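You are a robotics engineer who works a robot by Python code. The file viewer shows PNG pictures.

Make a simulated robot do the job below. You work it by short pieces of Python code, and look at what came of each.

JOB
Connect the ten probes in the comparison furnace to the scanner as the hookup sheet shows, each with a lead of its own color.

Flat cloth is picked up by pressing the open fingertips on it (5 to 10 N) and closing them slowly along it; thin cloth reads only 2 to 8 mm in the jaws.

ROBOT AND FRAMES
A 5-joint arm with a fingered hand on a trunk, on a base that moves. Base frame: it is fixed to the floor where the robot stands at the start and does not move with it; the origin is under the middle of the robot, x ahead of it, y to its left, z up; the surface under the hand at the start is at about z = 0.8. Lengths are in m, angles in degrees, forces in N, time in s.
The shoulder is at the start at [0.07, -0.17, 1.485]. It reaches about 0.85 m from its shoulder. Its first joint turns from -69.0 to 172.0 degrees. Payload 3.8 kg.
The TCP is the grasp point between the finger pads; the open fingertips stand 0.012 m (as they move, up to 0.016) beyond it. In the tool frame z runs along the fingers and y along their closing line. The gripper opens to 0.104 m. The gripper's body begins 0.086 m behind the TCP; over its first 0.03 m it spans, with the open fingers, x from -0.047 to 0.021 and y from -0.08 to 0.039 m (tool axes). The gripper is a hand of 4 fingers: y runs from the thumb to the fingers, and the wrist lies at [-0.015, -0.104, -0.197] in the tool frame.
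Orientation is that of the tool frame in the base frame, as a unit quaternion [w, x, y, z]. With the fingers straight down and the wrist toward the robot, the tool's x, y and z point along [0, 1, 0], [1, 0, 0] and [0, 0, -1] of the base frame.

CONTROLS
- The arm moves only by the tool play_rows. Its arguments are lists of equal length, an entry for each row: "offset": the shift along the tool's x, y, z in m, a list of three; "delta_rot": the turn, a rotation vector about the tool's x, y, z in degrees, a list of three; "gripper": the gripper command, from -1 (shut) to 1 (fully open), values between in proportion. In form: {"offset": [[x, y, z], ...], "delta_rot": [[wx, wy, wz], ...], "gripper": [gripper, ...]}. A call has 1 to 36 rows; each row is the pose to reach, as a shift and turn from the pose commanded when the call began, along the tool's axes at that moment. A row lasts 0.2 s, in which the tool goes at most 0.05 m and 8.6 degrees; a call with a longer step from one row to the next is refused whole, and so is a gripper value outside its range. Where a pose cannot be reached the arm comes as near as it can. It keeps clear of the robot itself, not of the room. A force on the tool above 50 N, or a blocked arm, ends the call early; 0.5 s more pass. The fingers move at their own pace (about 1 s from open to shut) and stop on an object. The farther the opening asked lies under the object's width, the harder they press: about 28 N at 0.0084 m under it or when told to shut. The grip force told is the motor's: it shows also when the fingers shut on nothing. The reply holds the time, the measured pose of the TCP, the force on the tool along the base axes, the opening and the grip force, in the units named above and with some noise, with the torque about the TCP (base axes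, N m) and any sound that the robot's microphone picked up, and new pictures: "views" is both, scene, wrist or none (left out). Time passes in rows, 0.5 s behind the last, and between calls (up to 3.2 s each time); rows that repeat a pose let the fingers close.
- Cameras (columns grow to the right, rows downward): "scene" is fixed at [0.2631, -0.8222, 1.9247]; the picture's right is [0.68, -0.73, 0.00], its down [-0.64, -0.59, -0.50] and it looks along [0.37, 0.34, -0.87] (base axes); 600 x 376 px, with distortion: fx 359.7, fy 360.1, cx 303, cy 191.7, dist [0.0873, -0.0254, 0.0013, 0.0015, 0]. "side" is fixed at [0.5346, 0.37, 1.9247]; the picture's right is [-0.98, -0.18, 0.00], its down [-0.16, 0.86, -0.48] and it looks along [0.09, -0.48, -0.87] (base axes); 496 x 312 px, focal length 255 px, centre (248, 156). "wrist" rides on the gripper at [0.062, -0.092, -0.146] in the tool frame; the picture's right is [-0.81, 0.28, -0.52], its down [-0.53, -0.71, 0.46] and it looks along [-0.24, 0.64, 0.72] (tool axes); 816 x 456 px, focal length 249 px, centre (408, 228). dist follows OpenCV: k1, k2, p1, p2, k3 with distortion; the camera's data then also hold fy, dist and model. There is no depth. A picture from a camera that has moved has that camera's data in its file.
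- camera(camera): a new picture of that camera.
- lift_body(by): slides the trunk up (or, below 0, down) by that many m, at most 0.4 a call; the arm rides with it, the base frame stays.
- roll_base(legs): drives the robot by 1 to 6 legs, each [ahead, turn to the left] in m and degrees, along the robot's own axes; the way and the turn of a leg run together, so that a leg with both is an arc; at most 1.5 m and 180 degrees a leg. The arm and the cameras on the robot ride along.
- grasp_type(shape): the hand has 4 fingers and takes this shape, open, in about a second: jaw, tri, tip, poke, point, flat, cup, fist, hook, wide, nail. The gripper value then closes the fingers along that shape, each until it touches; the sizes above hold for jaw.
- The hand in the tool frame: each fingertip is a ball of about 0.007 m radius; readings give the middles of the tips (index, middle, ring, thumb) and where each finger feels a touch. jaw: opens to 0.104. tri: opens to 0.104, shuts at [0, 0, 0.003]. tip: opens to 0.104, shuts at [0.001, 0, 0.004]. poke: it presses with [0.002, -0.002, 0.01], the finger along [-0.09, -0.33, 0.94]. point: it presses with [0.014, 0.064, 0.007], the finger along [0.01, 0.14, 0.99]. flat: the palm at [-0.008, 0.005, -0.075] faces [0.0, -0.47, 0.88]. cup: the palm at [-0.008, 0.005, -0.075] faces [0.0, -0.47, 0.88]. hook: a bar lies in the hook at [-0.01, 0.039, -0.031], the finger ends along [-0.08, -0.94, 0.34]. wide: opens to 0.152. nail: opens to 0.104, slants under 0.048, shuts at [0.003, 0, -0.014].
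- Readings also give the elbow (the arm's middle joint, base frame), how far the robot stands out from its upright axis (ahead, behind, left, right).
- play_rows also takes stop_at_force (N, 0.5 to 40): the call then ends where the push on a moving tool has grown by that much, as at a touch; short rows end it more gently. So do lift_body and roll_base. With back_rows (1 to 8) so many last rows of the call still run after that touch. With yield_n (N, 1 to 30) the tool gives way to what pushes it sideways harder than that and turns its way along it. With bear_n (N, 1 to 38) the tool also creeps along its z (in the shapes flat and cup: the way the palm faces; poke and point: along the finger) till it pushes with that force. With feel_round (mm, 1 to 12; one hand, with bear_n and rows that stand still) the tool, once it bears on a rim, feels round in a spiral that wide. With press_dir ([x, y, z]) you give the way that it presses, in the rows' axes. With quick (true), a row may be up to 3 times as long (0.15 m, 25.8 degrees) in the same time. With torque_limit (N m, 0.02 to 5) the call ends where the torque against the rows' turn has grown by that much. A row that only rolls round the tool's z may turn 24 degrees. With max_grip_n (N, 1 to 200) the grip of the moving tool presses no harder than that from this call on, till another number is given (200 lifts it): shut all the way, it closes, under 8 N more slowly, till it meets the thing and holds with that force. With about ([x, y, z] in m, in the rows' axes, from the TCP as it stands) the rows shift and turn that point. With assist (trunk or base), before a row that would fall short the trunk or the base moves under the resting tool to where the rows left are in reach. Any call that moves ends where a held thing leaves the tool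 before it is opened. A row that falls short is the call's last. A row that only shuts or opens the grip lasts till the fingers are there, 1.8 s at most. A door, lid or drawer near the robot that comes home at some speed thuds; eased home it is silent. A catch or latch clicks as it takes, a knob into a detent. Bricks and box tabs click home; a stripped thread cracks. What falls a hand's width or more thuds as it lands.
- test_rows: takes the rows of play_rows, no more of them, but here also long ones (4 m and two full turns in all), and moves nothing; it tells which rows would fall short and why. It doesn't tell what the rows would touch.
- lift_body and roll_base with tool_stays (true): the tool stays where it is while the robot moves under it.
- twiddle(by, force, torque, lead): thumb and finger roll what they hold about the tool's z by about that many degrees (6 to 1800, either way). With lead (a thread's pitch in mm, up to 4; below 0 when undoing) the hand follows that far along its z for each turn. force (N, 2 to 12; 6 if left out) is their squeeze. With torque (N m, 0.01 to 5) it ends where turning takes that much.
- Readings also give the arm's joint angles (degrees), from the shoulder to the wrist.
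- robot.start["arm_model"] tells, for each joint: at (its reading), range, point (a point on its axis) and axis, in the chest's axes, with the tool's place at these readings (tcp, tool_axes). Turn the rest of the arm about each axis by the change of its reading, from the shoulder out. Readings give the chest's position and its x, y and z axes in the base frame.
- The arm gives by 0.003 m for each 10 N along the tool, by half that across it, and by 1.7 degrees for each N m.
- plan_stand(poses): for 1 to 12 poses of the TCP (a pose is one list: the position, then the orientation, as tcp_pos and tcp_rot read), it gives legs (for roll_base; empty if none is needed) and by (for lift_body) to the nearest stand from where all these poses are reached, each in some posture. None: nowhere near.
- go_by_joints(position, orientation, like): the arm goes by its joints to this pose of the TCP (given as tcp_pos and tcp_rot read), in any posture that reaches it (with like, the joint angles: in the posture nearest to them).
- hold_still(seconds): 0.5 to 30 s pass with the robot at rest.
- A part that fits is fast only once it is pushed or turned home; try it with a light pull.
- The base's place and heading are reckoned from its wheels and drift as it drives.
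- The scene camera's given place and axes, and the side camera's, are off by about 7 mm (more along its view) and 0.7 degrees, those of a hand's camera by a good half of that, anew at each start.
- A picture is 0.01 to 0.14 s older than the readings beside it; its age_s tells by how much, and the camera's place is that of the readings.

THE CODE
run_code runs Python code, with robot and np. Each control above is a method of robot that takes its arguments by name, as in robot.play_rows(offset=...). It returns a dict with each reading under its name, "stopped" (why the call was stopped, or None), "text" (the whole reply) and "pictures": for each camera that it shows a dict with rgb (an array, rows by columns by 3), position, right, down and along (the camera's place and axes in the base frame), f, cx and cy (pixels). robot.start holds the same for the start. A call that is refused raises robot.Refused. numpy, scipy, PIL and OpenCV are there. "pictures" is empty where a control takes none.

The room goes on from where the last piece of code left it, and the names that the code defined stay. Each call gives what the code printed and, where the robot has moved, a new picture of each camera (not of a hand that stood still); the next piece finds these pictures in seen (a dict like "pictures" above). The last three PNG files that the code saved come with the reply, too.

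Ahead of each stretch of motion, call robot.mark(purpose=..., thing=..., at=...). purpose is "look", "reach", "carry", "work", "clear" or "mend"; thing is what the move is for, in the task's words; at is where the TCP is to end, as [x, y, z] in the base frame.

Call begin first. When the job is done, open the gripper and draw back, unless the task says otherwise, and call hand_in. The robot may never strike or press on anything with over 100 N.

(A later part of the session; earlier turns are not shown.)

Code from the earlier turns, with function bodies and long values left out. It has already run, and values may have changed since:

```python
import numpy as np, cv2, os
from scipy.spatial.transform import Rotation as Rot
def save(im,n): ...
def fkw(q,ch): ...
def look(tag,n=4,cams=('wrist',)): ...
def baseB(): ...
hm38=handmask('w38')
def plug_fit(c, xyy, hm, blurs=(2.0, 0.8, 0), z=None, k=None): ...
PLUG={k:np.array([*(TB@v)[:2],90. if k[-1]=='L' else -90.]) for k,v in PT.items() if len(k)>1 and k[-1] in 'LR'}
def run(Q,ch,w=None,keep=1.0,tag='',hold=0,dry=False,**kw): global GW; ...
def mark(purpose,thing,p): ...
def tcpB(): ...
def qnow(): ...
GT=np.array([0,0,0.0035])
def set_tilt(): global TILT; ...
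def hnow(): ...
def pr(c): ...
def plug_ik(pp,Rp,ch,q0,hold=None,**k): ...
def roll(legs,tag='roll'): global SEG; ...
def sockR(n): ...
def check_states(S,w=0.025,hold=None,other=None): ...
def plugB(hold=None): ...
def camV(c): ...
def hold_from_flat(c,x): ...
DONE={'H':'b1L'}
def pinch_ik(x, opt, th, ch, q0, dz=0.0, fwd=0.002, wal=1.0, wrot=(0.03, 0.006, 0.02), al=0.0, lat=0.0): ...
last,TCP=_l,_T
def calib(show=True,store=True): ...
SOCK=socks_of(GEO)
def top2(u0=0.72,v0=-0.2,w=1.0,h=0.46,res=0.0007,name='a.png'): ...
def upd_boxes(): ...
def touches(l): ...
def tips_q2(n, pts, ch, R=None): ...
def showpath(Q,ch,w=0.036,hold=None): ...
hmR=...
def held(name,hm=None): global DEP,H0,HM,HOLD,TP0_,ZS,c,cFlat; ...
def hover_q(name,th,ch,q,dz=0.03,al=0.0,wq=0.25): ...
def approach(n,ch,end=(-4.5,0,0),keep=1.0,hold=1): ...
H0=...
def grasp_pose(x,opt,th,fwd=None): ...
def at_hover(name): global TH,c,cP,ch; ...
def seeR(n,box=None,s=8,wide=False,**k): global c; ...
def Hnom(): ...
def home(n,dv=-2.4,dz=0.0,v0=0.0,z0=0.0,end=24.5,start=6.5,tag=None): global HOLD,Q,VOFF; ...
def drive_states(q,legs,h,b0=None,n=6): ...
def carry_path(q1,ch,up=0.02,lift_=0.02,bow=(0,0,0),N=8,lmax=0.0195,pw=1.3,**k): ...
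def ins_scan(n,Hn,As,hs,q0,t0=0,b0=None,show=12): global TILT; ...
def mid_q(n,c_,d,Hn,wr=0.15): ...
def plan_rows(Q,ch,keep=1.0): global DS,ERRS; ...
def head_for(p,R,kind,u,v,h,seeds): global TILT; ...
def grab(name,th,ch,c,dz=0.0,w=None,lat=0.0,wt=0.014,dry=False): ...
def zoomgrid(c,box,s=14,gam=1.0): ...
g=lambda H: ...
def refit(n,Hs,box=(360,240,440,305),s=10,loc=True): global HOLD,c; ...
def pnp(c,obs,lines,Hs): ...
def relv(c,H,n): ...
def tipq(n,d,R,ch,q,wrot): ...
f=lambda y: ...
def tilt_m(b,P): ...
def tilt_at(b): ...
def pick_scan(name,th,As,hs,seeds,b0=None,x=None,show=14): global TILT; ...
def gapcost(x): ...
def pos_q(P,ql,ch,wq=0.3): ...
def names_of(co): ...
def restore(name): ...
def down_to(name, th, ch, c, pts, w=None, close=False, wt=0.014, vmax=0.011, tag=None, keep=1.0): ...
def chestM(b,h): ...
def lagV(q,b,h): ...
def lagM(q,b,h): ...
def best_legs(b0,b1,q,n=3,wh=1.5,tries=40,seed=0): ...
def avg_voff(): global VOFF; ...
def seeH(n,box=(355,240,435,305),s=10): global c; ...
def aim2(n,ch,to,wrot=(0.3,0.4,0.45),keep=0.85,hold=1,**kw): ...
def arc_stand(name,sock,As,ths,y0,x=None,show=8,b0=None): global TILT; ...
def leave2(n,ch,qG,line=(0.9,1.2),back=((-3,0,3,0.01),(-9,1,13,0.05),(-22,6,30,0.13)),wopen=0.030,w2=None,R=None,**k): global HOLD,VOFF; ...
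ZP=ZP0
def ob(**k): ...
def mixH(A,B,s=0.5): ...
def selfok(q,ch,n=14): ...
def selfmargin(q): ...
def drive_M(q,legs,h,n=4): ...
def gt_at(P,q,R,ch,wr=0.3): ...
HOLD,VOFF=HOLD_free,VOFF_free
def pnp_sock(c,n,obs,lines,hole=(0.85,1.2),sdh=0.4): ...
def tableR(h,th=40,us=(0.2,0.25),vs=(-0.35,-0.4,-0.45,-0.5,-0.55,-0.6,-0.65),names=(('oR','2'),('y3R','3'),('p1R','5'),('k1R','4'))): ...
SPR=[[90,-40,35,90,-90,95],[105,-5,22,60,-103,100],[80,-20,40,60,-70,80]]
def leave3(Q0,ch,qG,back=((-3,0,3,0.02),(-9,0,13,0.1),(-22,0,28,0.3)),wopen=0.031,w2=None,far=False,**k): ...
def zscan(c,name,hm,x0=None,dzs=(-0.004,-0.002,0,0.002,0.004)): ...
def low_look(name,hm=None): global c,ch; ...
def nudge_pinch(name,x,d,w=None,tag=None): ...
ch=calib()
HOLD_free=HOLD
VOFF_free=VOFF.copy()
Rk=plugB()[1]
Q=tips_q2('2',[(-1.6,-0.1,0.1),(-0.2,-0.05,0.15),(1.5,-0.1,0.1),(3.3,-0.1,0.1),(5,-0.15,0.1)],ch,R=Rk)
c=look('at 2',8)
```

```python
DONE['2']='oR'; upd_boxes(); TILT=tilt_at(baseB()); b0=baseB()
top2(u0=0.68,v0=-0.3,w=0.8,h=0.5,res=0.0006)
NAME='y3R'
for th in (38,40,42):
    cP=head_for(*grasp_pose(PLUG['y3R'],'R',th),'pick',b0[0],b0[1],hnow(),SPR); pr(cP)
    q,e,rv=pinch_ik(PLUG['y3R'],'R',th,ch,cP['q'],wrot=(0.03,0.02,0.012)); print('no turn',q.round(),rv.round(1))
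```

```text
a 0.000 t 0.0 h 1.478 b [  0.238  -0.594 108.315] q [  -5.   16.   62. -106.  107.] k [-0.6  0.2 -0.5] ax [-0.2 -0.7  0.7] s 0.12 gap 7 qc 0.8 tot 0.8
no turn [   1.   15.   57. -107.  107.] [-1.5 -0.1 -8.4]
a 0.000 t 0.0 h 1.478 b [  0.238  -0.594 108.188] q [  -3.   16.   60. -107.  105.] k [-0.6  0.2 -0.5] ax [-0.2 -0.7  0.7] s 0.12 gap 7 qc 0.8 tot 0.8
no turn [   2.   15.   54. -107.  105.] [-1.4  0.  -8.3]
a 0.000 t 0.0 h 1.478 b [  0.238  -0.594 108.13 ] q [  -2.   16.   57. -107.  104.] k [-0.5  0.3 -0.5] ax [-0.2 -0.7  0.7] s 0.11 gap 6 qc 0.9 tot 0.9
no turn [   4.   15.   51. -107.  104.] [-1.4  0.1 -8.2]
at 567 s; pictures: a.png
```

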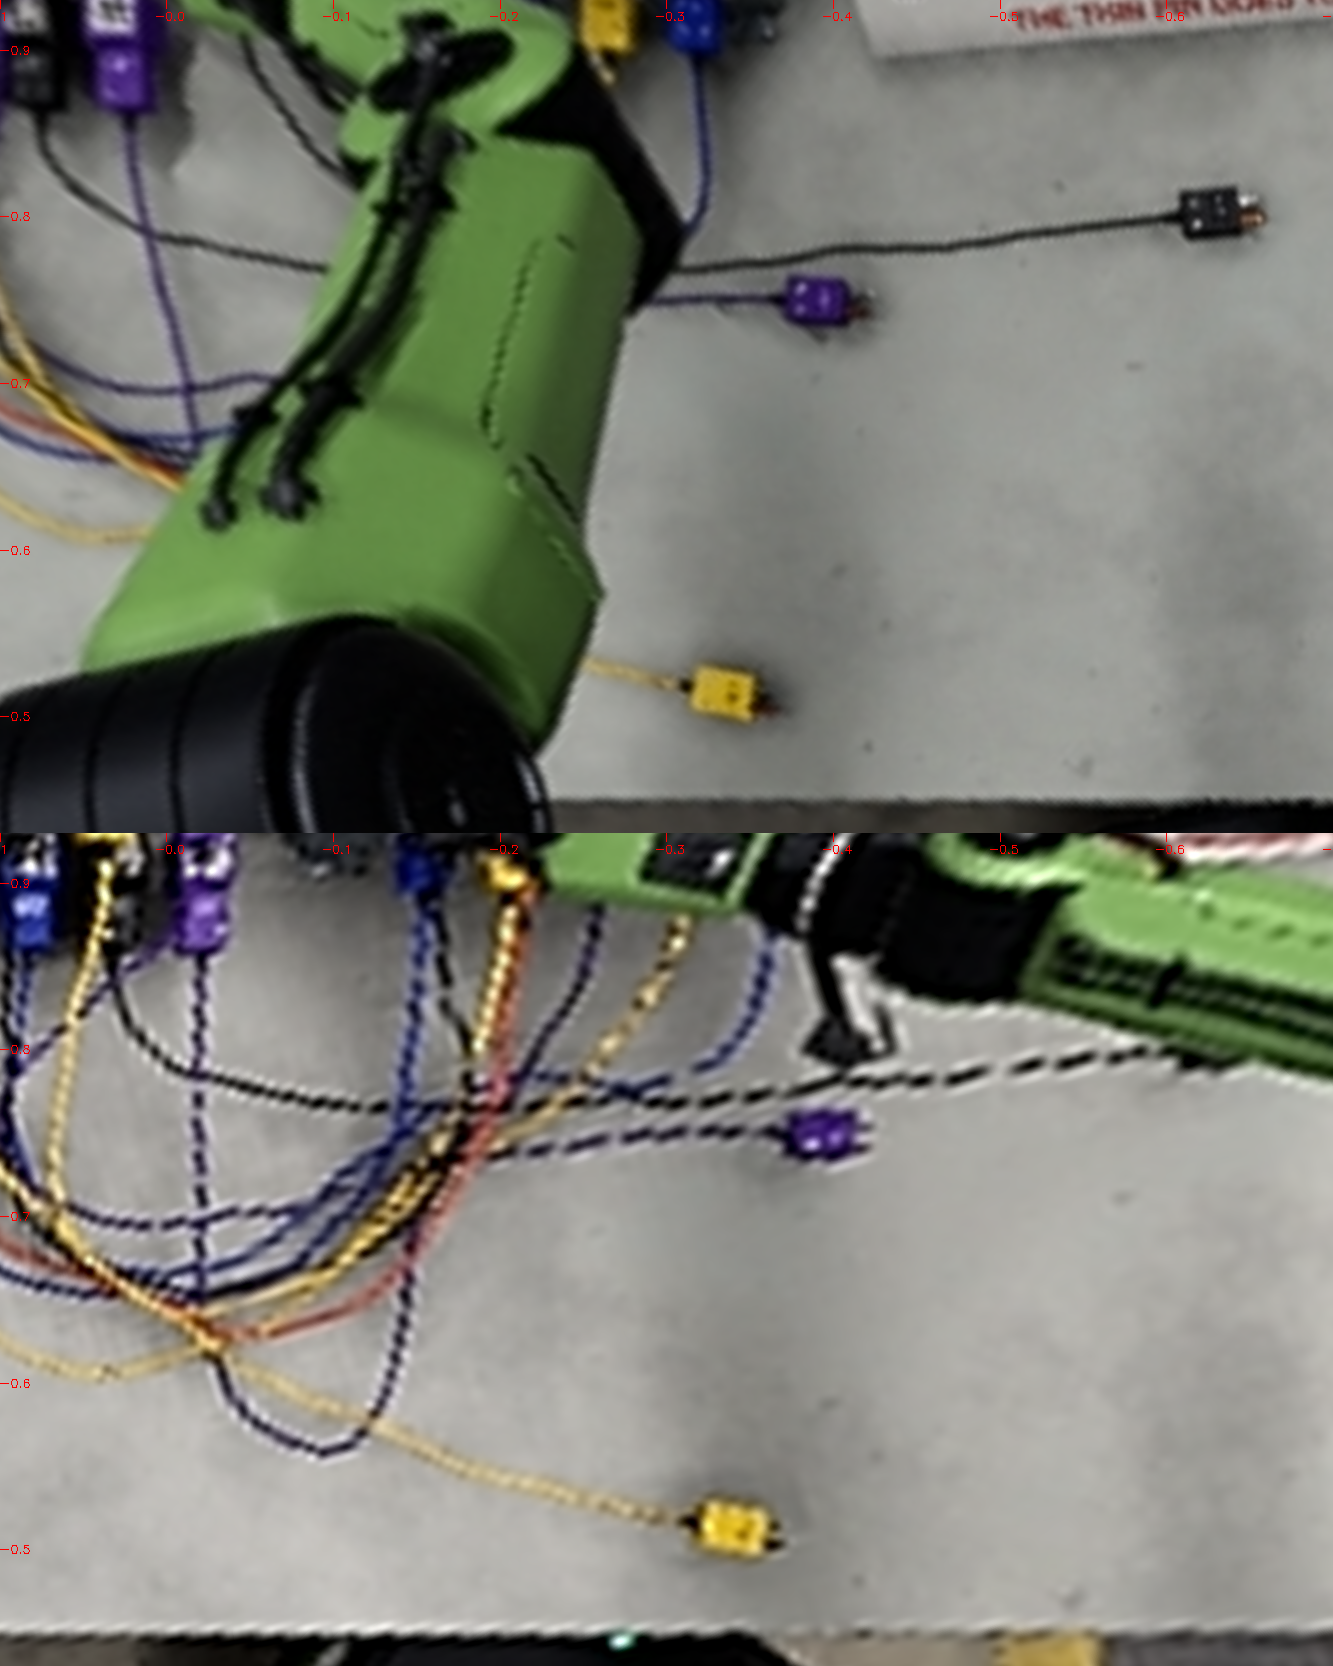

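```python
PLUG['y3R']=np.array([0.5155,-0.337,-99.5]); TH=40
cP=head_for(*grasp_pose(PLUG['y3R'],'R',TH),'pick',b0[0],b0[1],hnow(),SPR); pr(cP)
for a in (0.04,0.08): _=pick_scan('y3R',TH,[a],[hnow()],[[12,-3,16,60,-107,105]])
chP=chestM(cP['b'],hnow()); qH=hover_q(NAME,TH,chP,cP['q'],dz=0.028,al=0.002); print(qH.round(),Rot.from_matrix(fkw(qH,chP)[3]@grasp_pose(PLUG['y3R'],'R',TH)[1].T).as_rotvec(degrees=True).round(1))
LEGS=[(0,cP['b'][2]-b0[2])]; print(drive_M(qH,LEGS,hnow(),4))
```

```text
a 0.000 t 0.0 h 1.478 b [  0.238  -0.594 113.806] q [  -8.   18.   63. -105.  104.] k [-0.6  0.1 -0.5] ax [-0.1 -0.7  0.7] s 0.12 gap 9 qc 0.5 tot 0.5
a 0.040 t 11.2 h 1.478 b [  0.226  -0.556 112.864] q [ -14.   17.   69. -105.  105.] k [-0.7  0.1 -0.5] ax [-0.1 -0.7  0.7] s 0.13 gap 12 qc 0.5 tot 1.6
a 0.080 t 10.6 h 1.478 b [  0.215  -0.518 112.234] q [ -20.   17.   74. -105.  107.] k [-0.7 -0.  -0.5] ax [-0.  -0.7  0.7] s 0.14 gap 15 qc 0.3 tot 1.5
[ -11.   19.   73. -112.  102.] [-1.1  0.4  2.4]
[([0.554, -0.406, 0.84], 4, np.float64(0.36)), ([0.543, -0.383, 0.84], 6, np.float64(0.36)), ([0.53, -0.362, 0.839], 8, np.float64(0.36)), ([0.515, -0.341, 0.838], 10, np.float64(0.36))]
at 567 s; pictures: none, as the robot has not moved
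```

```python
def leaveR(n,qG,**k):
    global HOLD,VOFF
    HOLD,VOFF=HOLD_free,VOFF_free
    return leave3(tips_q2(n,[(20.5,-1.6,-0.1),(16.3,-0.4,0)],ch,R=sockR(n)),ch,qG,**{**dict(back=((-3,0,3,0.005),(-9,0,13,0.03),(-24,-3,27,0.08)),far=True,w2=0.038,lift_=0.025,wxy=0.3),**k})
Q,W=leaveR('2',qH); showpath(Q[5:],ch,0.034); run(Q,ch,w=W,keep=0.3,dry=True); print(ERRS)
for q in Q[:10]: print(fkw(q,ch)[2].round(4),q.round(),check_states([(q,ch)],0.031))
```

```text
[[0.88, -0.16, 0.94], [0.86, -0.18, 0.94], [0.83, -0.2, 0.93], [0.81, -0.22, 0.93], [0.78, -0.24, 0.92], [0.74, -0.27, 0.91], [0.7, -0.3, 0.9], [0.65, -0.34, 0.88], [0.59, -0.38, 0.86], [0.56, -0.4, 0.84]]
[[-20.0, 54.0, 59.0, -16.0, 26.0], [-19.0, 51.0, 73.0, -48.0, 42.0], [-14.0, 44.0, 77.0, -76.0, 54.0], [-10.0, 35.0, 77.0, -98.0, 69.0], [-11.0, 23.0, 76.0, -110.0, 92.0]]
21 rows gear 0.014 plug 2 bench 0.029 arm 0.20 max gap 0.003
dry ok 26 (np.float64(0.0389013135998712), np.float64(6.691035373014424))
[1, 1, 1, 1, 1, 1, 0, 1, 1, 2, 3, 3, 4, 4, 4, 4, 4, 4, 4, 5, 5, 5, 5, 5, 6, 6]
[ 0.9069 -0.1632  0.9092] [-7. 49. 39. -5. 18.] gear -0.008 scanner bench 0.099 arm 0.19
[ 0.9027 -0.162   0.9094] [-8. 49. 40. -6. 18.] gear -0.004 scanner bench 0.099 arm 0.19
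[ 0.9027 -0.162   0.9094] [-8. 49. 40. -6. 18.] gear -0.004 scanner bench 0.099 arm 0.19
[ 0.9003 -0.1621  0.9117] [-9. 49. 42. -6. 19.] gear -0.001 scanner bench 0.101 arm 0.19
[ 0.8964 -0.1619  0.918 ] [-12.  50.  46.  -7.  20.] gear 0.001 plug 2 bench 0.107 arm 0.20
[ 0.8905 -0.1631  0.9275] [-16.  52.  52. -10.  22.] gear 0.007 plug 2 bench 0.117 arm 0.20
[ 0.8769 -0.1645  0.9364] [-20.  54.  59. -16.  26.] gear 0.015 plug 2 bench 0.125 arm 0.22
[ 0.8646 -0.169   0.9358] [-21.  54.  64. -24.  31.] gear 0.014 plug 2 bench 0.124 arm 0.23
[ 0.8565 -0.1771  0.9354] [-21.  53.  67. -32.  35.] gear 0.015 plug 2 bench 0.124 arm 0.24
[ 0.8444 -0.1851  0.9337] [-20.  52.  70. -40.  39.] gear 0.018 plug 2 bench 0.122 arm 0.24
at 567 s; pictures: scene, wrist, side
```

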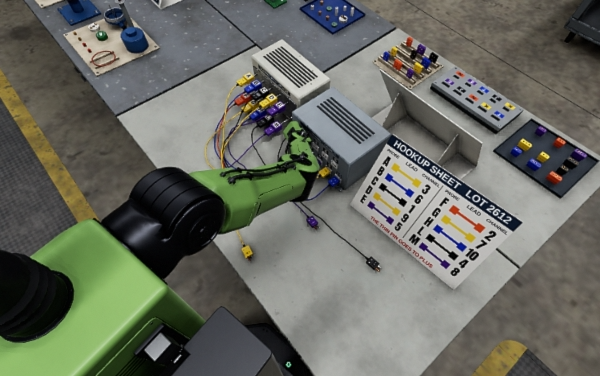

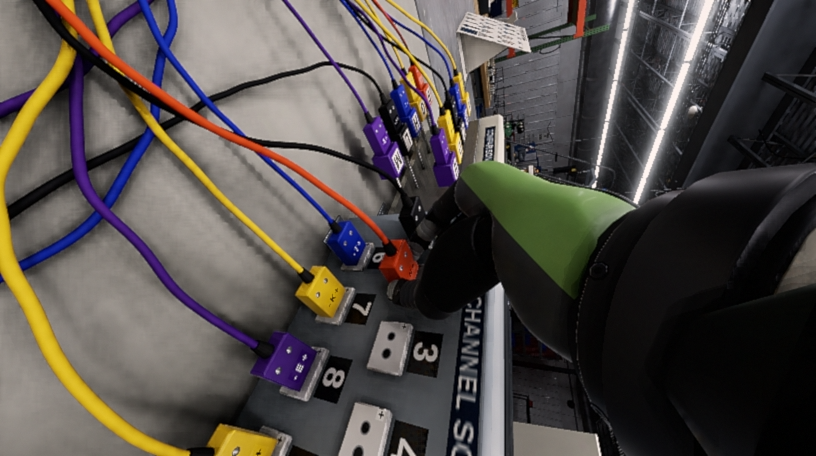

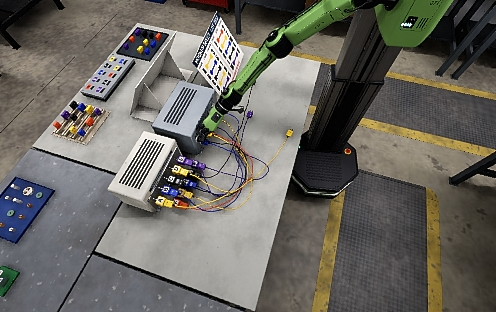

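```python
mark('clear','orange lead, plug in channel 2',fkw(qH,ch)[2]); r=run(Q,ch,w=W,keep=0.3,tag='leave 2')
if r and not r['stopped']:
    mark('reach','yellow lead, plug for channel 3',fkw(qH,chP)[2]); roll(LEGS); at_hover('y3R'); zscan(c,'y3R',hm38)
```

```text
[leave 2] 26 rows; miss mm [-2.9  2.3 -3.9] deg [ 0.12  0.32 -0.29]
tcpB [ 0.5537 -0.4022  0.8357] q [ -10.4   18.6   71.9 -111.5  101.7] F [ 0.2731 -0.4642 -0.3   ] w 0.0399 ff 0.0 base [  0.238  -0.594 101.666] tilt [0.13 0.03] stop None
tcpB [ 0.5138 -0.3418  0.8397] q [ -11.8   18.5   75.  -113.3  102.7] F [ 0.7673 -0.3888 -0.2   ] w 0.0399 ff 0.0 base [  0.237  -0.593 113.366] tilt [0.71 0.29] stop None
too few sockets []
y3R [   0.5153   -0.3351 -100.0333] sd [0.05 0.07 0.14] rms 0.036 seen 0.95 moved [-0.2  1.9 -0.5]
calib dp [ 4.2 -1.1  3.5] dr [-0.1  0.  -0.1] err 6.0 bias [-2.  -0.2  4.  -1.9  1. ]
GT from plug [-1.8 -9.  29.6]
theta 37 [ -10.   18.   68. -106.  107.] [-0.1 -0.  -0.5]
theta 40 [  -8.   18.   64. -106.  104.] [-0.  -0.  -0.3]
theta 43 [  -5.   18.   60. -107.  102.] [-0.   0.  -0.3]
y3R [0.0402 0.0367 0.0363 0.0383 0.0409] best dz mm -0.3 pose [np.float64(0.5155), np.float64(-0.3355), np.float64(-100.0962)]
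at 575 s; pictures: scene, wrist, side, a.png
```

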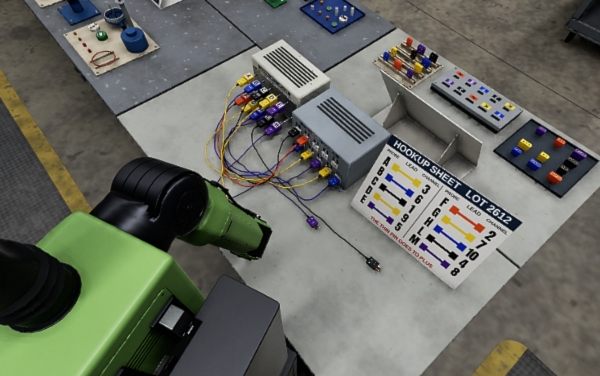

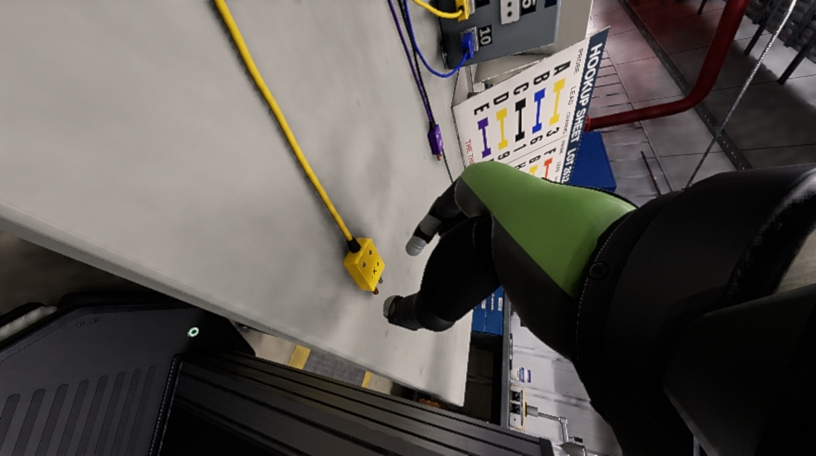

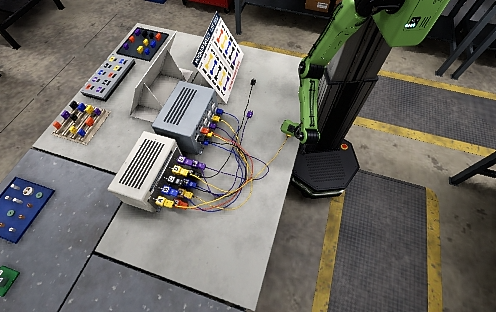

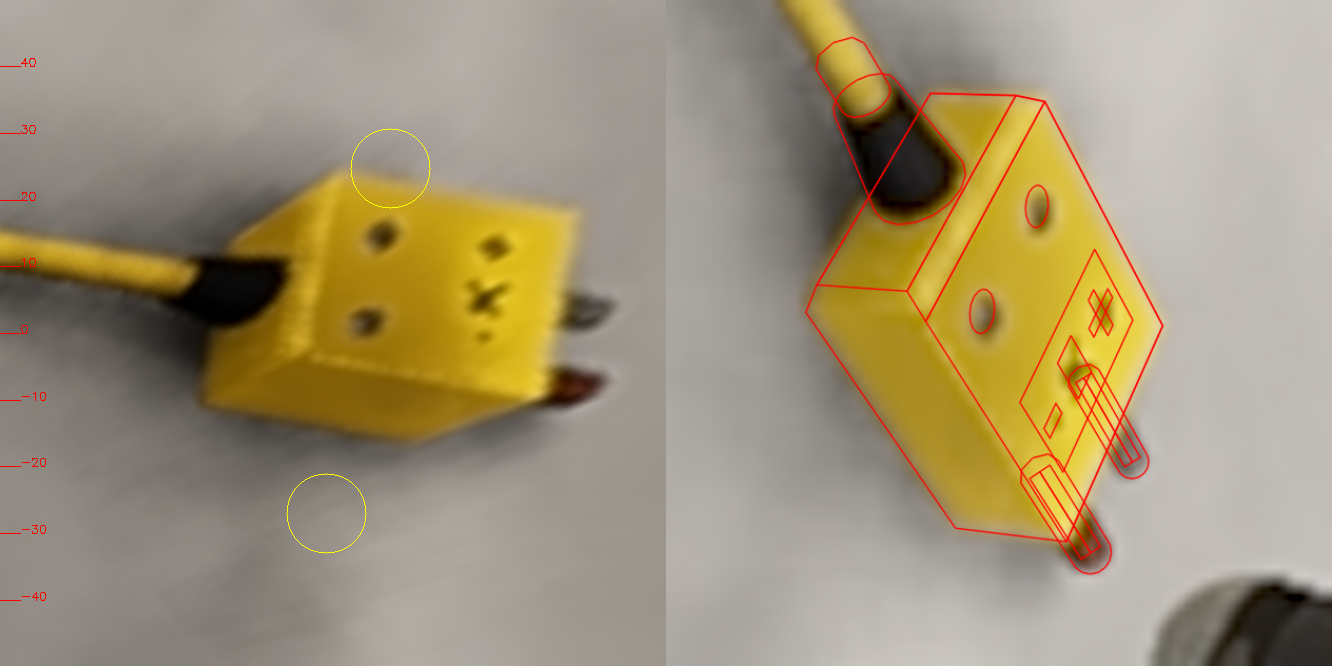

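```python
mark('reach','yellow lead, plug for channel 3',grasp_pose(PLUG['y3R'],'R',TH)[0]); r=down_to('y3R',TH,ch,c,[(0.001,0,0.017),(-0.001,0,0.008),(-0.001,0,0.003)],w=0.036,tag='down y3R')
x=low_look('y3R',hm38); zscan(c,'y3R',hm38,x0=x)
```

```text
end [  -8.   18.   65. -107.  104.] [0. 0. 0.] [-0.  -0.  -0.1]
[down y3R] 6 rows; miss mm [-4.5  0.4 -3.1] deg [-0.14  0.38 -0.41]
tcpB [ 0.5107 -0.3354  0.8101] q [  -7.    17.3   63.8 -106.7  104.2] F [1.1863 0.1808 3.5   ] w 0.0364 ff 0.1 base [  0.237  -0.593 113.266] tilt [0.7  0.29] stop None
['touch: [[0.0029, 0.0271, 0.0114], -, -, [0.0026, -0.0289, 0.0117]]']
too few sockets []
y3R [   0.5154   -0.336  -100.0414] sd [0.09 0.11 0.27] rms 0.036 seen 0.79 moved [ 0.2 -1.  -0. ]
calib dp [ 6.7 -0.6  4.3] dr [ 0.1 -0.4  0.4] err 1.7 bias [-1.7 -0.9  3.6 -1.9  1.3]
GT in plug [-15.1  -4.8   1.9] want (-13.5, 0, np.float64(2.0))
y3R [0.0387 0.0363 0.0357 0.0351 0.0378] best dz mm 0.43 pose [np.float64(0.5151), np.float64(-0.3352), np.float64(-99.8576)]
at 577 s; pictures: scene, wrist, side, a.png
```

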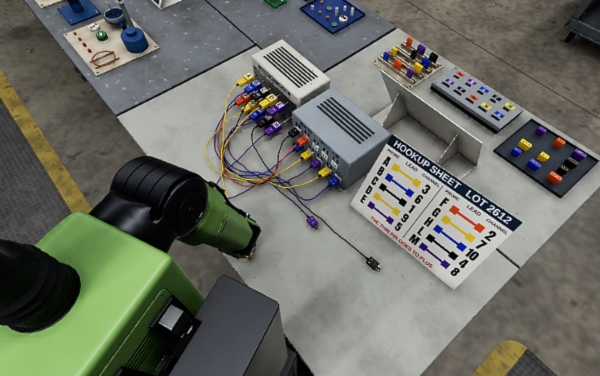

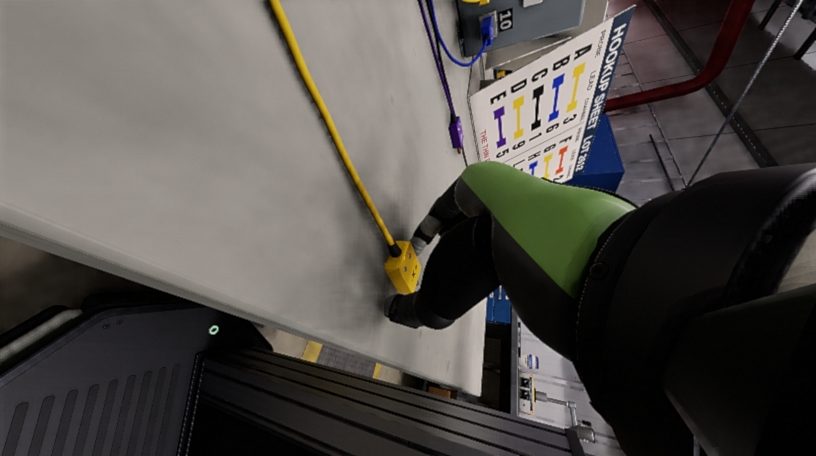

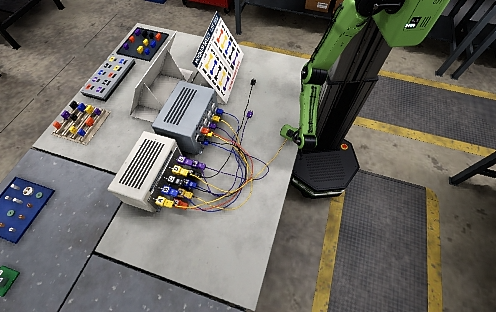

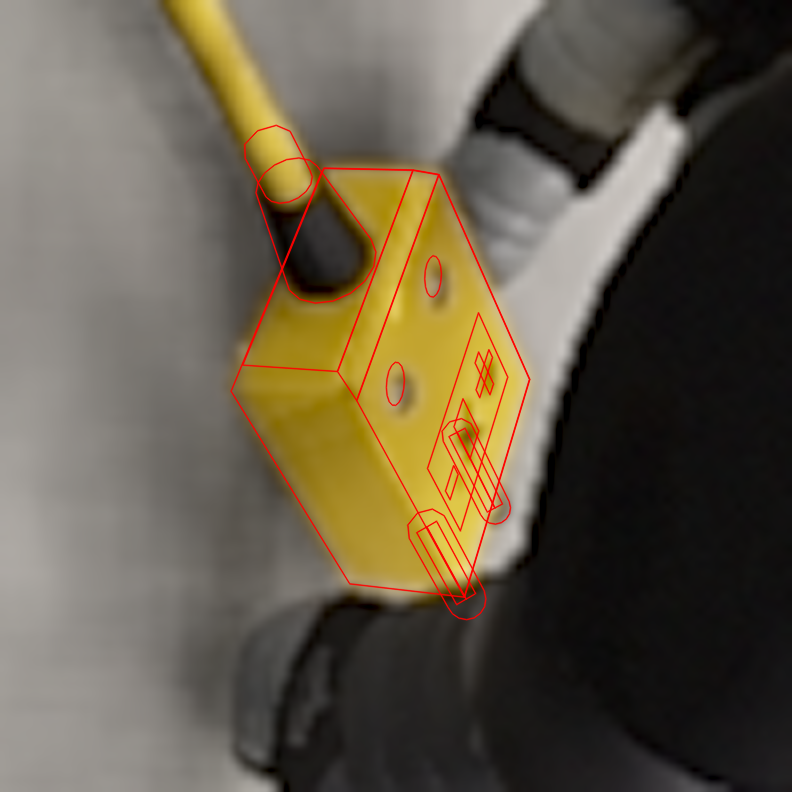

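```python
r=nudge_pinch('y3R',x,(0.5,4.0,1.5)); PLUG['y3R']=x; c=look('held y3R',8); held('y3R'); print(last['fingertips'])
```

```text
[pinch y3R] 3 rows; miss mm [ 2.3  0.1 -1.7] deg [0.25 0.05 0.11]
tcpB [ 0.5168 -0.3365  0.8099] q [  -7.5   17.6   64.2 -106.7  104.1] F [-0.3183  0.7607  2.3   ] w 0.0178 ff 15.0 base [  0.237  -0.593 113.266] tilt [0.71 0.29] stop None
['touch: [[0.0006, 0.0138, 0.0081], -, -, [-0.0004, -0.0145, 0.0032]]']
too few sockets []
y3R [   0.5148   -0.3333 -100.803 ] sd [0.11 0.1  0.31] rms 0.038 seen 0.7 moved [-0.6  2.7 -0.8]
pinch in plug axes [-12.5   2.6   1.7] skew -0.6 touches in plug [[-10.2, 16.4, -2.3], [-12.3, -11.9, 2.2]]
[[-0.0002, 0.0153, 0.005], [-0.0084, -0.0033, -0.0475], [-0.0248, -0.007, -0.0549], [-0.0001, -0.0208, 0.0044]]
at 579 s; pictures: scene, wrist, side, a.png
```

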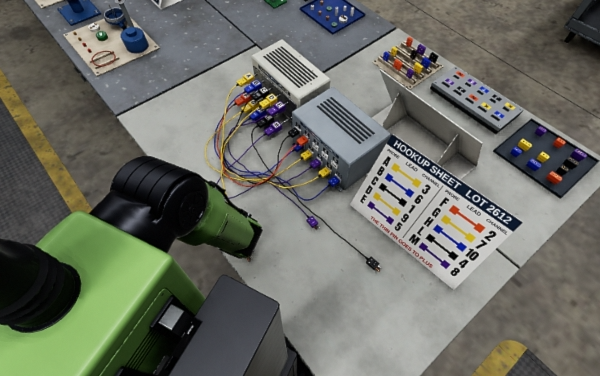

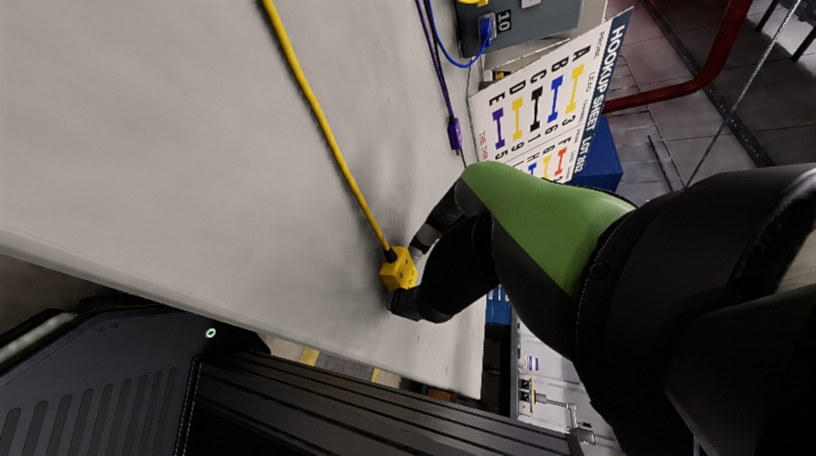

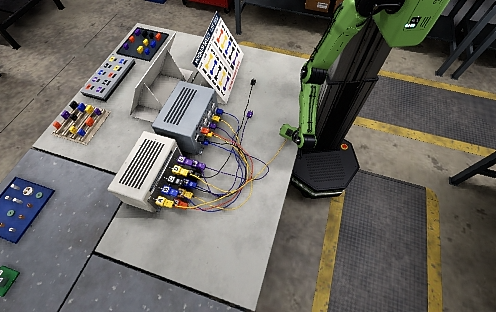

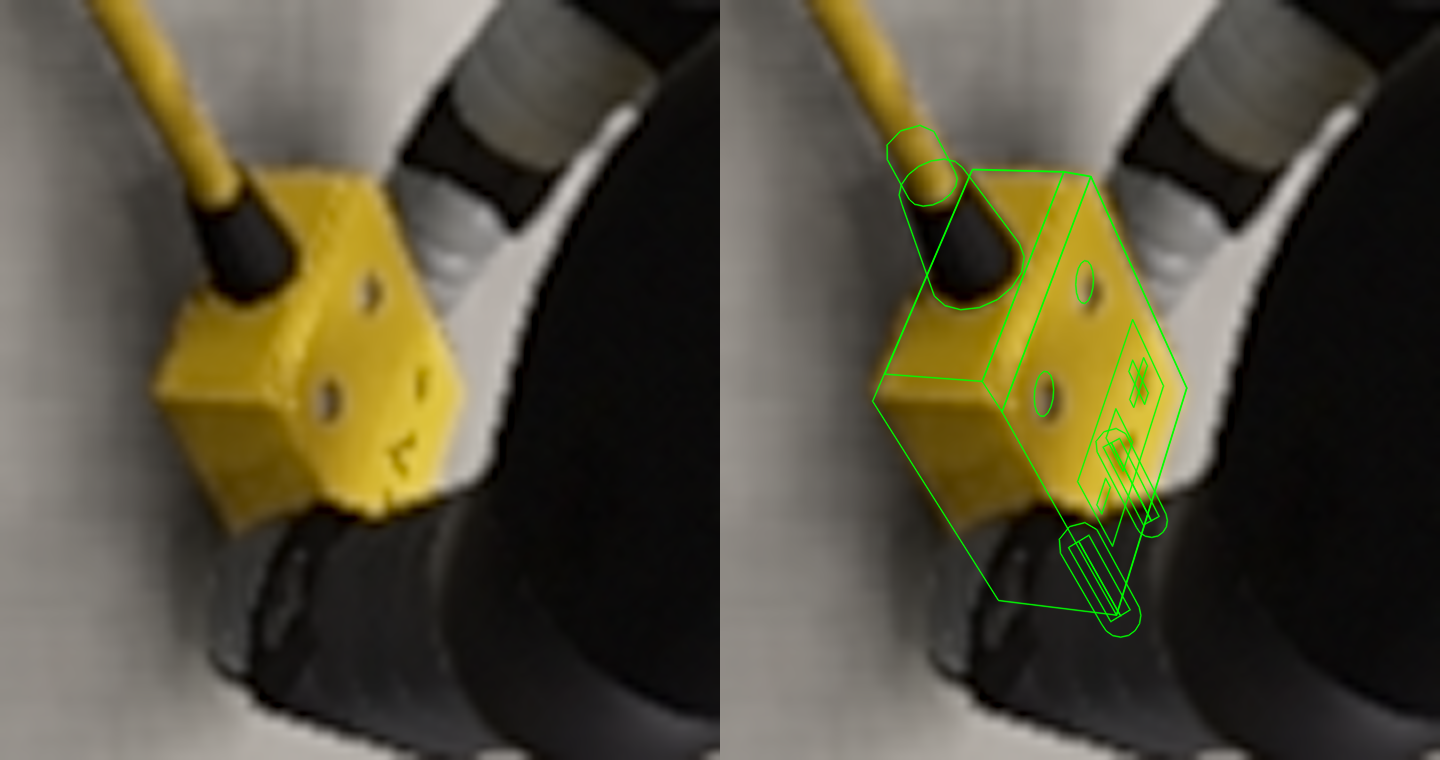

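```python
zscan(c,'y3R',hmR,x0=np.array([0.5148,-0.3333,-100.8])); TP0_=np.array([-0.0122,0.0005,0.0019])
ch=calib(); Hn=Hnom()
I_=ins_scan('3',Hn,[0.0],[hnow()],[-14,48,52,-7,16],t0=-17); cI=I_[0]; LEGS=[(0,cI['t'])]
qT,rv=mid_q('3',cI,(-0.028,-0.003,0.006),Hn); print(qT.round(),rv.round(1))
chI=chestM(cI['b'],hnow()); qM=pos_q(np.array([0.77,-0.31,0.925]),qnow()+(qT-qnow())*0.8,chI); print(qM.round(),drive_M(qM,LEGS,hnow(),3)); print(check_states(drive_states(qM,LEGS,hnow()),0.02,HOLD))
Q=carry_path(qM,ch,up=0.022,lift_=0.015,pw=1.0); showpath(Q,ch,0.025,HOLD); run(Q,ch,keep=0.3,dry=True); print(ERRS)
```

```text
y3R [0.0405 0.0389 0.0379 0.0369 0.038 ] best dz mm 1.77 pose [np.float64(0.5133), np.float64(-0.3302), np.float64(-100.561)]
calib dp [ 4.9 -1.1  6.5] dr [-0.2 -0.5  0.2] err 3.7 bias [-1.7 -0.7  3.2 -1.3  1.2]
0.357 a 0.000 t -16.0 h 1.478 b [ 0.237 -0.593 97.299] q [-13.  49.  48.  -5.  17.] k [ 0.8  0.7 -0.2] ax [-0.6  0.7  0.2] s 0.10 gap 0 qc 1.7 tot 2.3
[-21.  51.  60.  -8.  21.] [-0.5  2.5  4.5]
[-43.  57.  94. -39.  36.] [([0.681, -0.17, 0.919], 7, np.float64(0.36)), ([0.731, -0.237, 0.922], 3, np.float64(0.36)), ([0.77, -0.31, 0.925], 0, np.float64(0.36))]
gear 0.078 plug 10 bench 0.102 arm 0.27
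[[0.53, -0.32, 0.82], [0.55, -0.3, 0.84], [0.57, -0.28, 0.86], [0.59, -0.26, 0.87], [0.61, -0.24, 0.88], [0.62, -0.23, 0.89], [0.64, -0.21, 0.9], [0.66, -0.19, 0.91], [0.67, -0.18, 0.91], [0.68, -0.17, 0.92]]
[[-9.0, 20.0, 68.0, -107.0, 98.0], [-16.0, 28.0, 84.0, -100.0, 77.0], [-27.0, 36.0, 96.0, -84.0, 64.0], [-37.0, 46.0, 99.0, -63.0, 53.0], [-43.0, 55.0, 95.0, -44.0, 40.0]]
20 rows gear 0.150 plug 2 bench 0.012 arm 0.20 max gap 0.008
dry ok 20 (np.float64(0.020081360357192636), np.float64(6.855421616915007))
[4, 4, 4, 5, 6, 6, 7, 7, 8, 8, 8, 9, 9, 9, 9, 10, 10, 10, 11, 11]
at 579 s; pictures: scene, wrist, side
```

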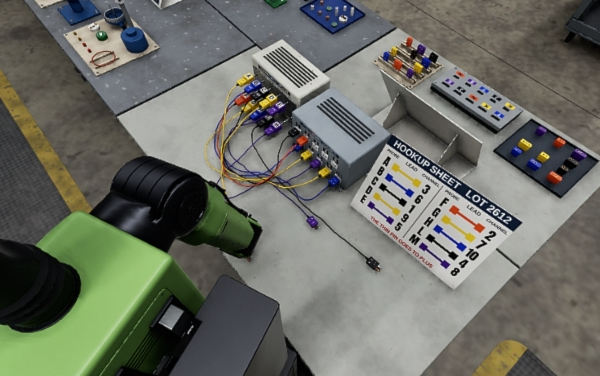

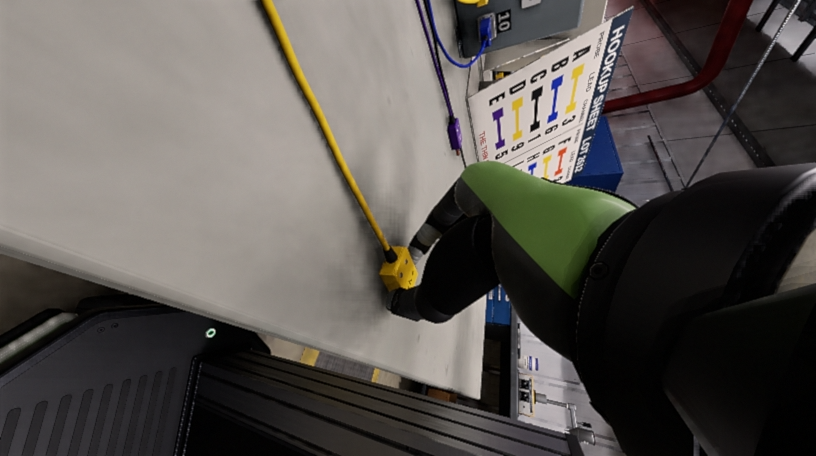

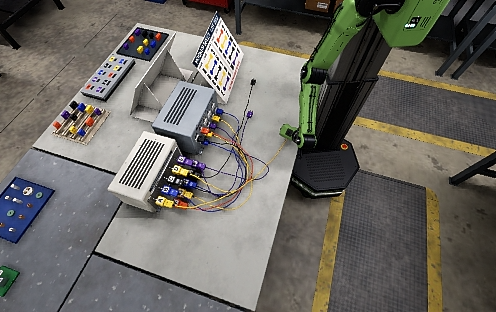

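```python
def rehold(c,x,dz):
    global ZP,H0,HOLD
    ZP0=ZP; cv_=camV(c); d=np.r_[x[:2],ZP]-cv_['position']
    try:
        ZP=ZP0+dz; xx=plug_fit(cv_,x+np.r_[d[:2]*dz/d[2],0],HM,blurs=(0.8,0))[0]; H0=HOLD=hold_from_flat(c,xx)
    finally: ZP=ZP0
    T=touches(c['rd']); print(xx.round(4),'GT in plug',(H0[1].T@(GT-H0[0])*1000).round(1),'touches',(((T-H0[0])@H0[1])*1000).round(1).tolist(),'tips',(((np.array(c['rd']['fingertips'])[[0,3]]-H0[0])@H0[1])*1000).round(1).tolist())
rehold(c,np.array([0.5148,-0.3333,-100.8]),-0.0008)
g=H0[1].T@(GT-H0[0]); TP0_=np.array([g[0]+0.0002,-0.0002,g[2]+0.0001]); print(TP0_)
mark('carry','yellow lead, plug for channel 3',fkw(qT,chI)[2]); r=run(Q,ch,keep=0.3,tag='carry 3')
if r and not r['stopped']:
    roll(LEGS); seeR('3',wide=True)
```

```text
[   0.5156   -0.3348 -100.6603] GT in plug [-13.8   1.5   2.5] touches [[-11.4, 15.3, -1.5], [-13.6, -13.0, 3.0]] tips [[-12.8, 16.8, 1.4], [-13.0, -19.3, 1.9]]
[-0.0136 -0.0002  0.0026]
[carry 3] 20 rows; miss mm [-3.4 -3.1 -0.8] deg [-0.17 -0.18 -0.04]
tcpB [ 0.681  -0.1696  0.9167] q [-42.8  55.7  94.1 -40.3  34.8] F [-0.5931 -0.0904  0.1   ] w 0.0188 ff 12.5 base [  0.238  -0.593 113.266] tilt [0.73 0.3 ] stop None
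['touch: [[0.0007, 0.011, 0.0041], -, -, [0.0007, -0.0148, 0.003]]']
tcpB [ 0.7762 -0.3127  0.9137] q [-43.   55.4  91.7 -37.4  35.1] F [ 0.0151 -0.0989 -0.4   ] w 0.0188 ff 12.8 base [ 0.237 -0.591 97.366] tilt [ 0.01 -0.  ] stop None
located: shift [ 1.7 -1.1 -0. ] view [ 0.  -0.  -0.1  0.1  0.1 -0. ] px {'5': 0.02, '10': 0.36}
touch mid moved in plug [-0.97  0.06 -0.86] turn from flat [ 0.1 -1.2 -1.5] rms 0.04 tips moved [ 0.06 -0.82  0.53] touch line [ 0.9 -1.1]
pin tips from 3: mm [-110.   -108.48    2.23] roll,pitch,yaw [-13.9   5.7  -2.3]
at 586 s; pictures: scene, wrist, side, a.png
```

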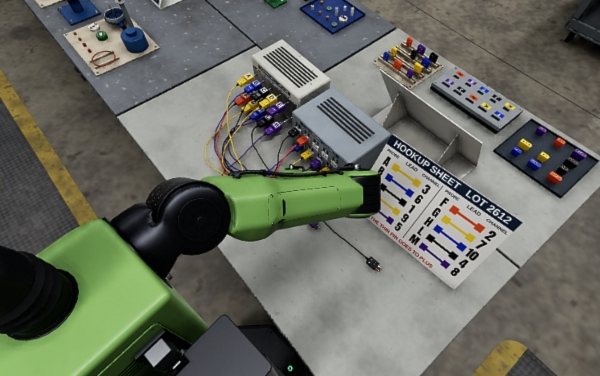

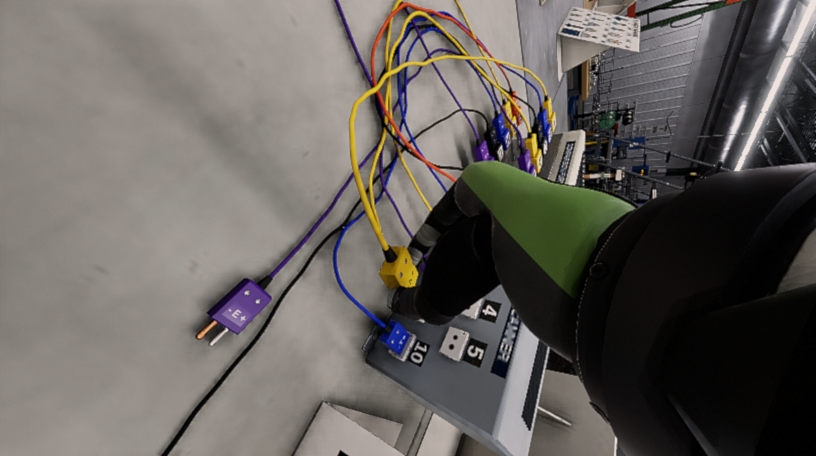

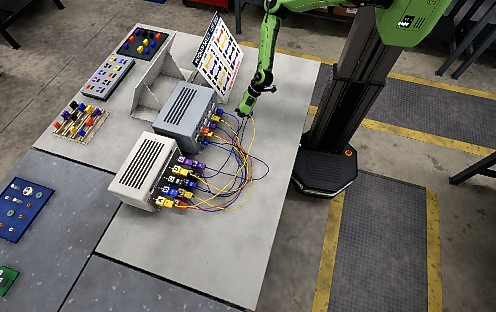

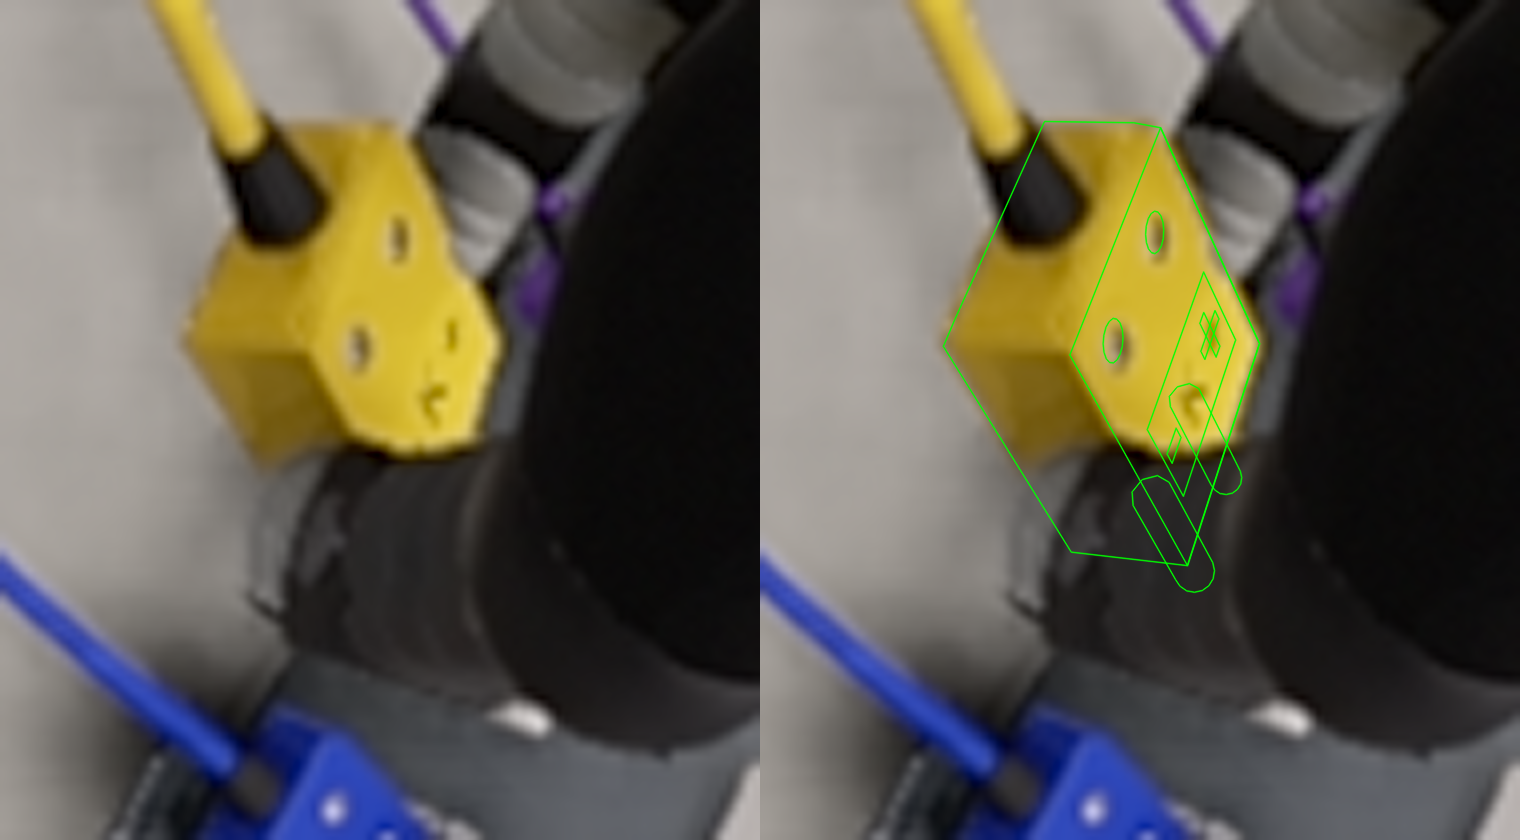

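```python
def lineupR(n,d=(-0.015,-0.001,0.002),bow=(-0.012,0.010,0),go=True):
    global ch,qT,Q,r
    set_tilt(); ch=calib(); q,e,rv=plug_ik(SOCK[n]-[0.0145,0,0],sockR(n),ch,cI['q'],HOLD,wrot=(0.012,0.025,0.025)); print(q.round(),rv.round(1)); cI['q']=q
    qT,e,rv=plug_ik(SOCK[n]-VOFF+[-0.0145,0,0]+np.array(d),sockR(n),ch,q,HOLD,wrot=(0.012,0.025,0.025))
    Q=carry_path(qT,ch,up=0.0,lift_=0.008,pw=1.0,bow=bow,vmax=0.028,ramp=3); showpath(Q,ch,0.02,HOLD); run(Q,ch,keep=0.5,dry=True); print(ERRS)
    for q in Q[-5:]: print(fkw(q,ch)[2].round(3),check_states([(q,ch)],0.02,HOLD))
lineupR('3')
```

```text
calib dp [ 5.6 -0.8  6.5] dr [ 0.  -0.1  0.1] err 8.2 bias [ 2.2 -2.5 -0.5 -0.6 -3.2]
[-16.  49.  54. -10.  18.] [-1.4  0.4  0.1]
[[0.78, -0.3, 0.92], [0.81, -0.26, 0.92], [0.84, -0.23, 0.92], [0.87, -0.21, 0.91]]
[[-41.0, 55.0, 89.0, -35.0, 33.0], [-27.0, 52.0, 71.0, -20.0, 23.0]]
9 rows gear 0.005 plug 2 bench 0.098 arm 0.21 max gap 0.0
dry ok 9 (np.float64(0.02446883243994392), np.float64(2.5725402486197058))
[8, 7, 7, 6, 6, 5, 5, 4, 4]
[ 0.822 -0.242  0.92 ] gear 0.057 scanner bench 0.105 arm 0.24
[ 0.841 -0.226  0.918] gear 0.038 scanner bench 0.104 arm 0.23
[ 0.856 -0.216  0.915] gear 0.022 plug 2 bench 0.101 arm 0.22
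[ 0.867 -0.211  0.913] gear 0.010 plug 2 bench 0.099 arm 0.21
[ 0.872 -0.209  0.911] gear 0.005 plug 2 bench 0.098 arm 0.21
at 586 s; pictures: scene, wrist, side
```

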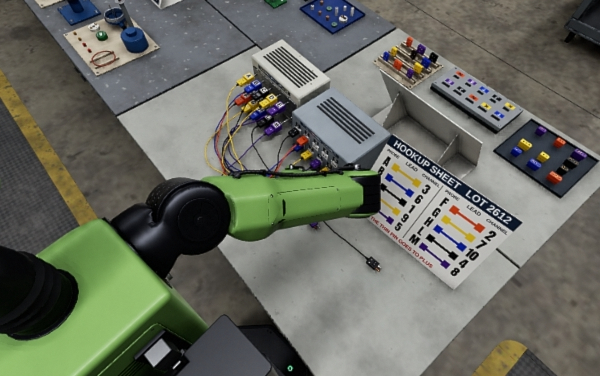

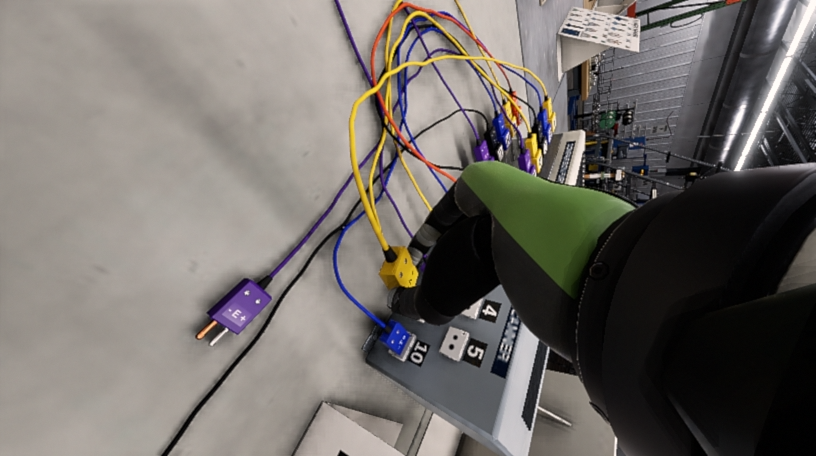

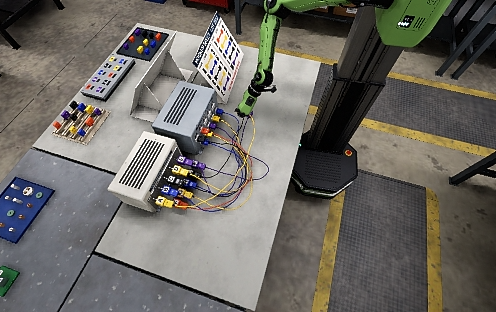

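```python
lineupR('3',d=(-0.017,-0.003,0.002))
mark('carry','yellow lead, plug for channel 3',fkw(qT,ch)[2]); r=run(Q,ch,keep=0.5,tag='line up 3',hold=1); seeR('3')
```

```text
calib dp [ 5.6 -0.8  6.5] dr [ 0.  -0.1  0.1] err 8.2 bias [ 2.2 -2.5 -0.5 -0.6 -3.2]
[-16.  49.  54. -10.  18.] [-1.4  0.4  0.1]
[[0.78, -0.3, 0.92], [0.8, -0.26, 0.92], [0.84, -0.23, 0.92], [0.86, -0.21, 0.91]]
[[-41.0, 55.0, 89.0, -35.0, 33.0], [-27.0, 52.0, 72.0, -21.0, 23.0]]
9 rows gear 0.008 plug 2 bench 0.098 arm 0.21 max gap 0.0
dry ok 9 (np.float64(0.023987990339086173), np.float64(2.515417322389134))
[8, 7, 7, 6, 6, 5, 5, 4, 4]
[ 0.821 -0.243  0.92 ] gear 0.058 scanner bench 0.105 arm 0.24
[ 0.839 -0.227  0.918] gear 0.039 scanner bench 0.104 arm 0.23
[ 0.854 -0.218  0.915] gear 0.024 scanner bench 0.101 arm 0.22
[ 0.865 -0.213  0.913] gear 0.013 plug 2 bench 0.099 arm 0.21
[ 0.87  -0.21   0.911] gear 0.008 plug 2 bench 0.098 arm 0.21
[line up 3] 10 rows; miss mm [ 0.6 -3.7  2.8] deg [0.06 0.16 0.29]
tcpB [ 0.8703 -0.2141  0.9142] q [-20.2  50.8  62.  -15.8  20.6] F [ 0.2127 -0.0689 -1.1   ] w 0.0183 ff 12.3 base [ 0.238 -0.592 97.321] tilt [ 0.03 -0.  ] stop None
['touch: [[0.0005, 0.011, 0.004], -, -, [0.001, -0.0149, 0.0027]]']
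located: shift [ 0.2  0.6 -0.1] view [-0.1  0.4 -0.1  0.7  0.1  0.4] px {'5': 0.02, '4': 0.02, '9': 0.51, '8': 0.44}
touch mid moved in plug [ 0.07 -0.08 -0.17] turn from flat [-0.6 -1.2 -0.9] rms 0.059 tips moved [-0.95  0.14 -0.21] touch line [ 1.4 -1.1]
pin tips from 3: mm [-17.79  -5.2    4.51] roll,pitch,yaw [-3.6  0.8  1. ]
at 589 s; pictures: scene, wrist, side, a.png
```

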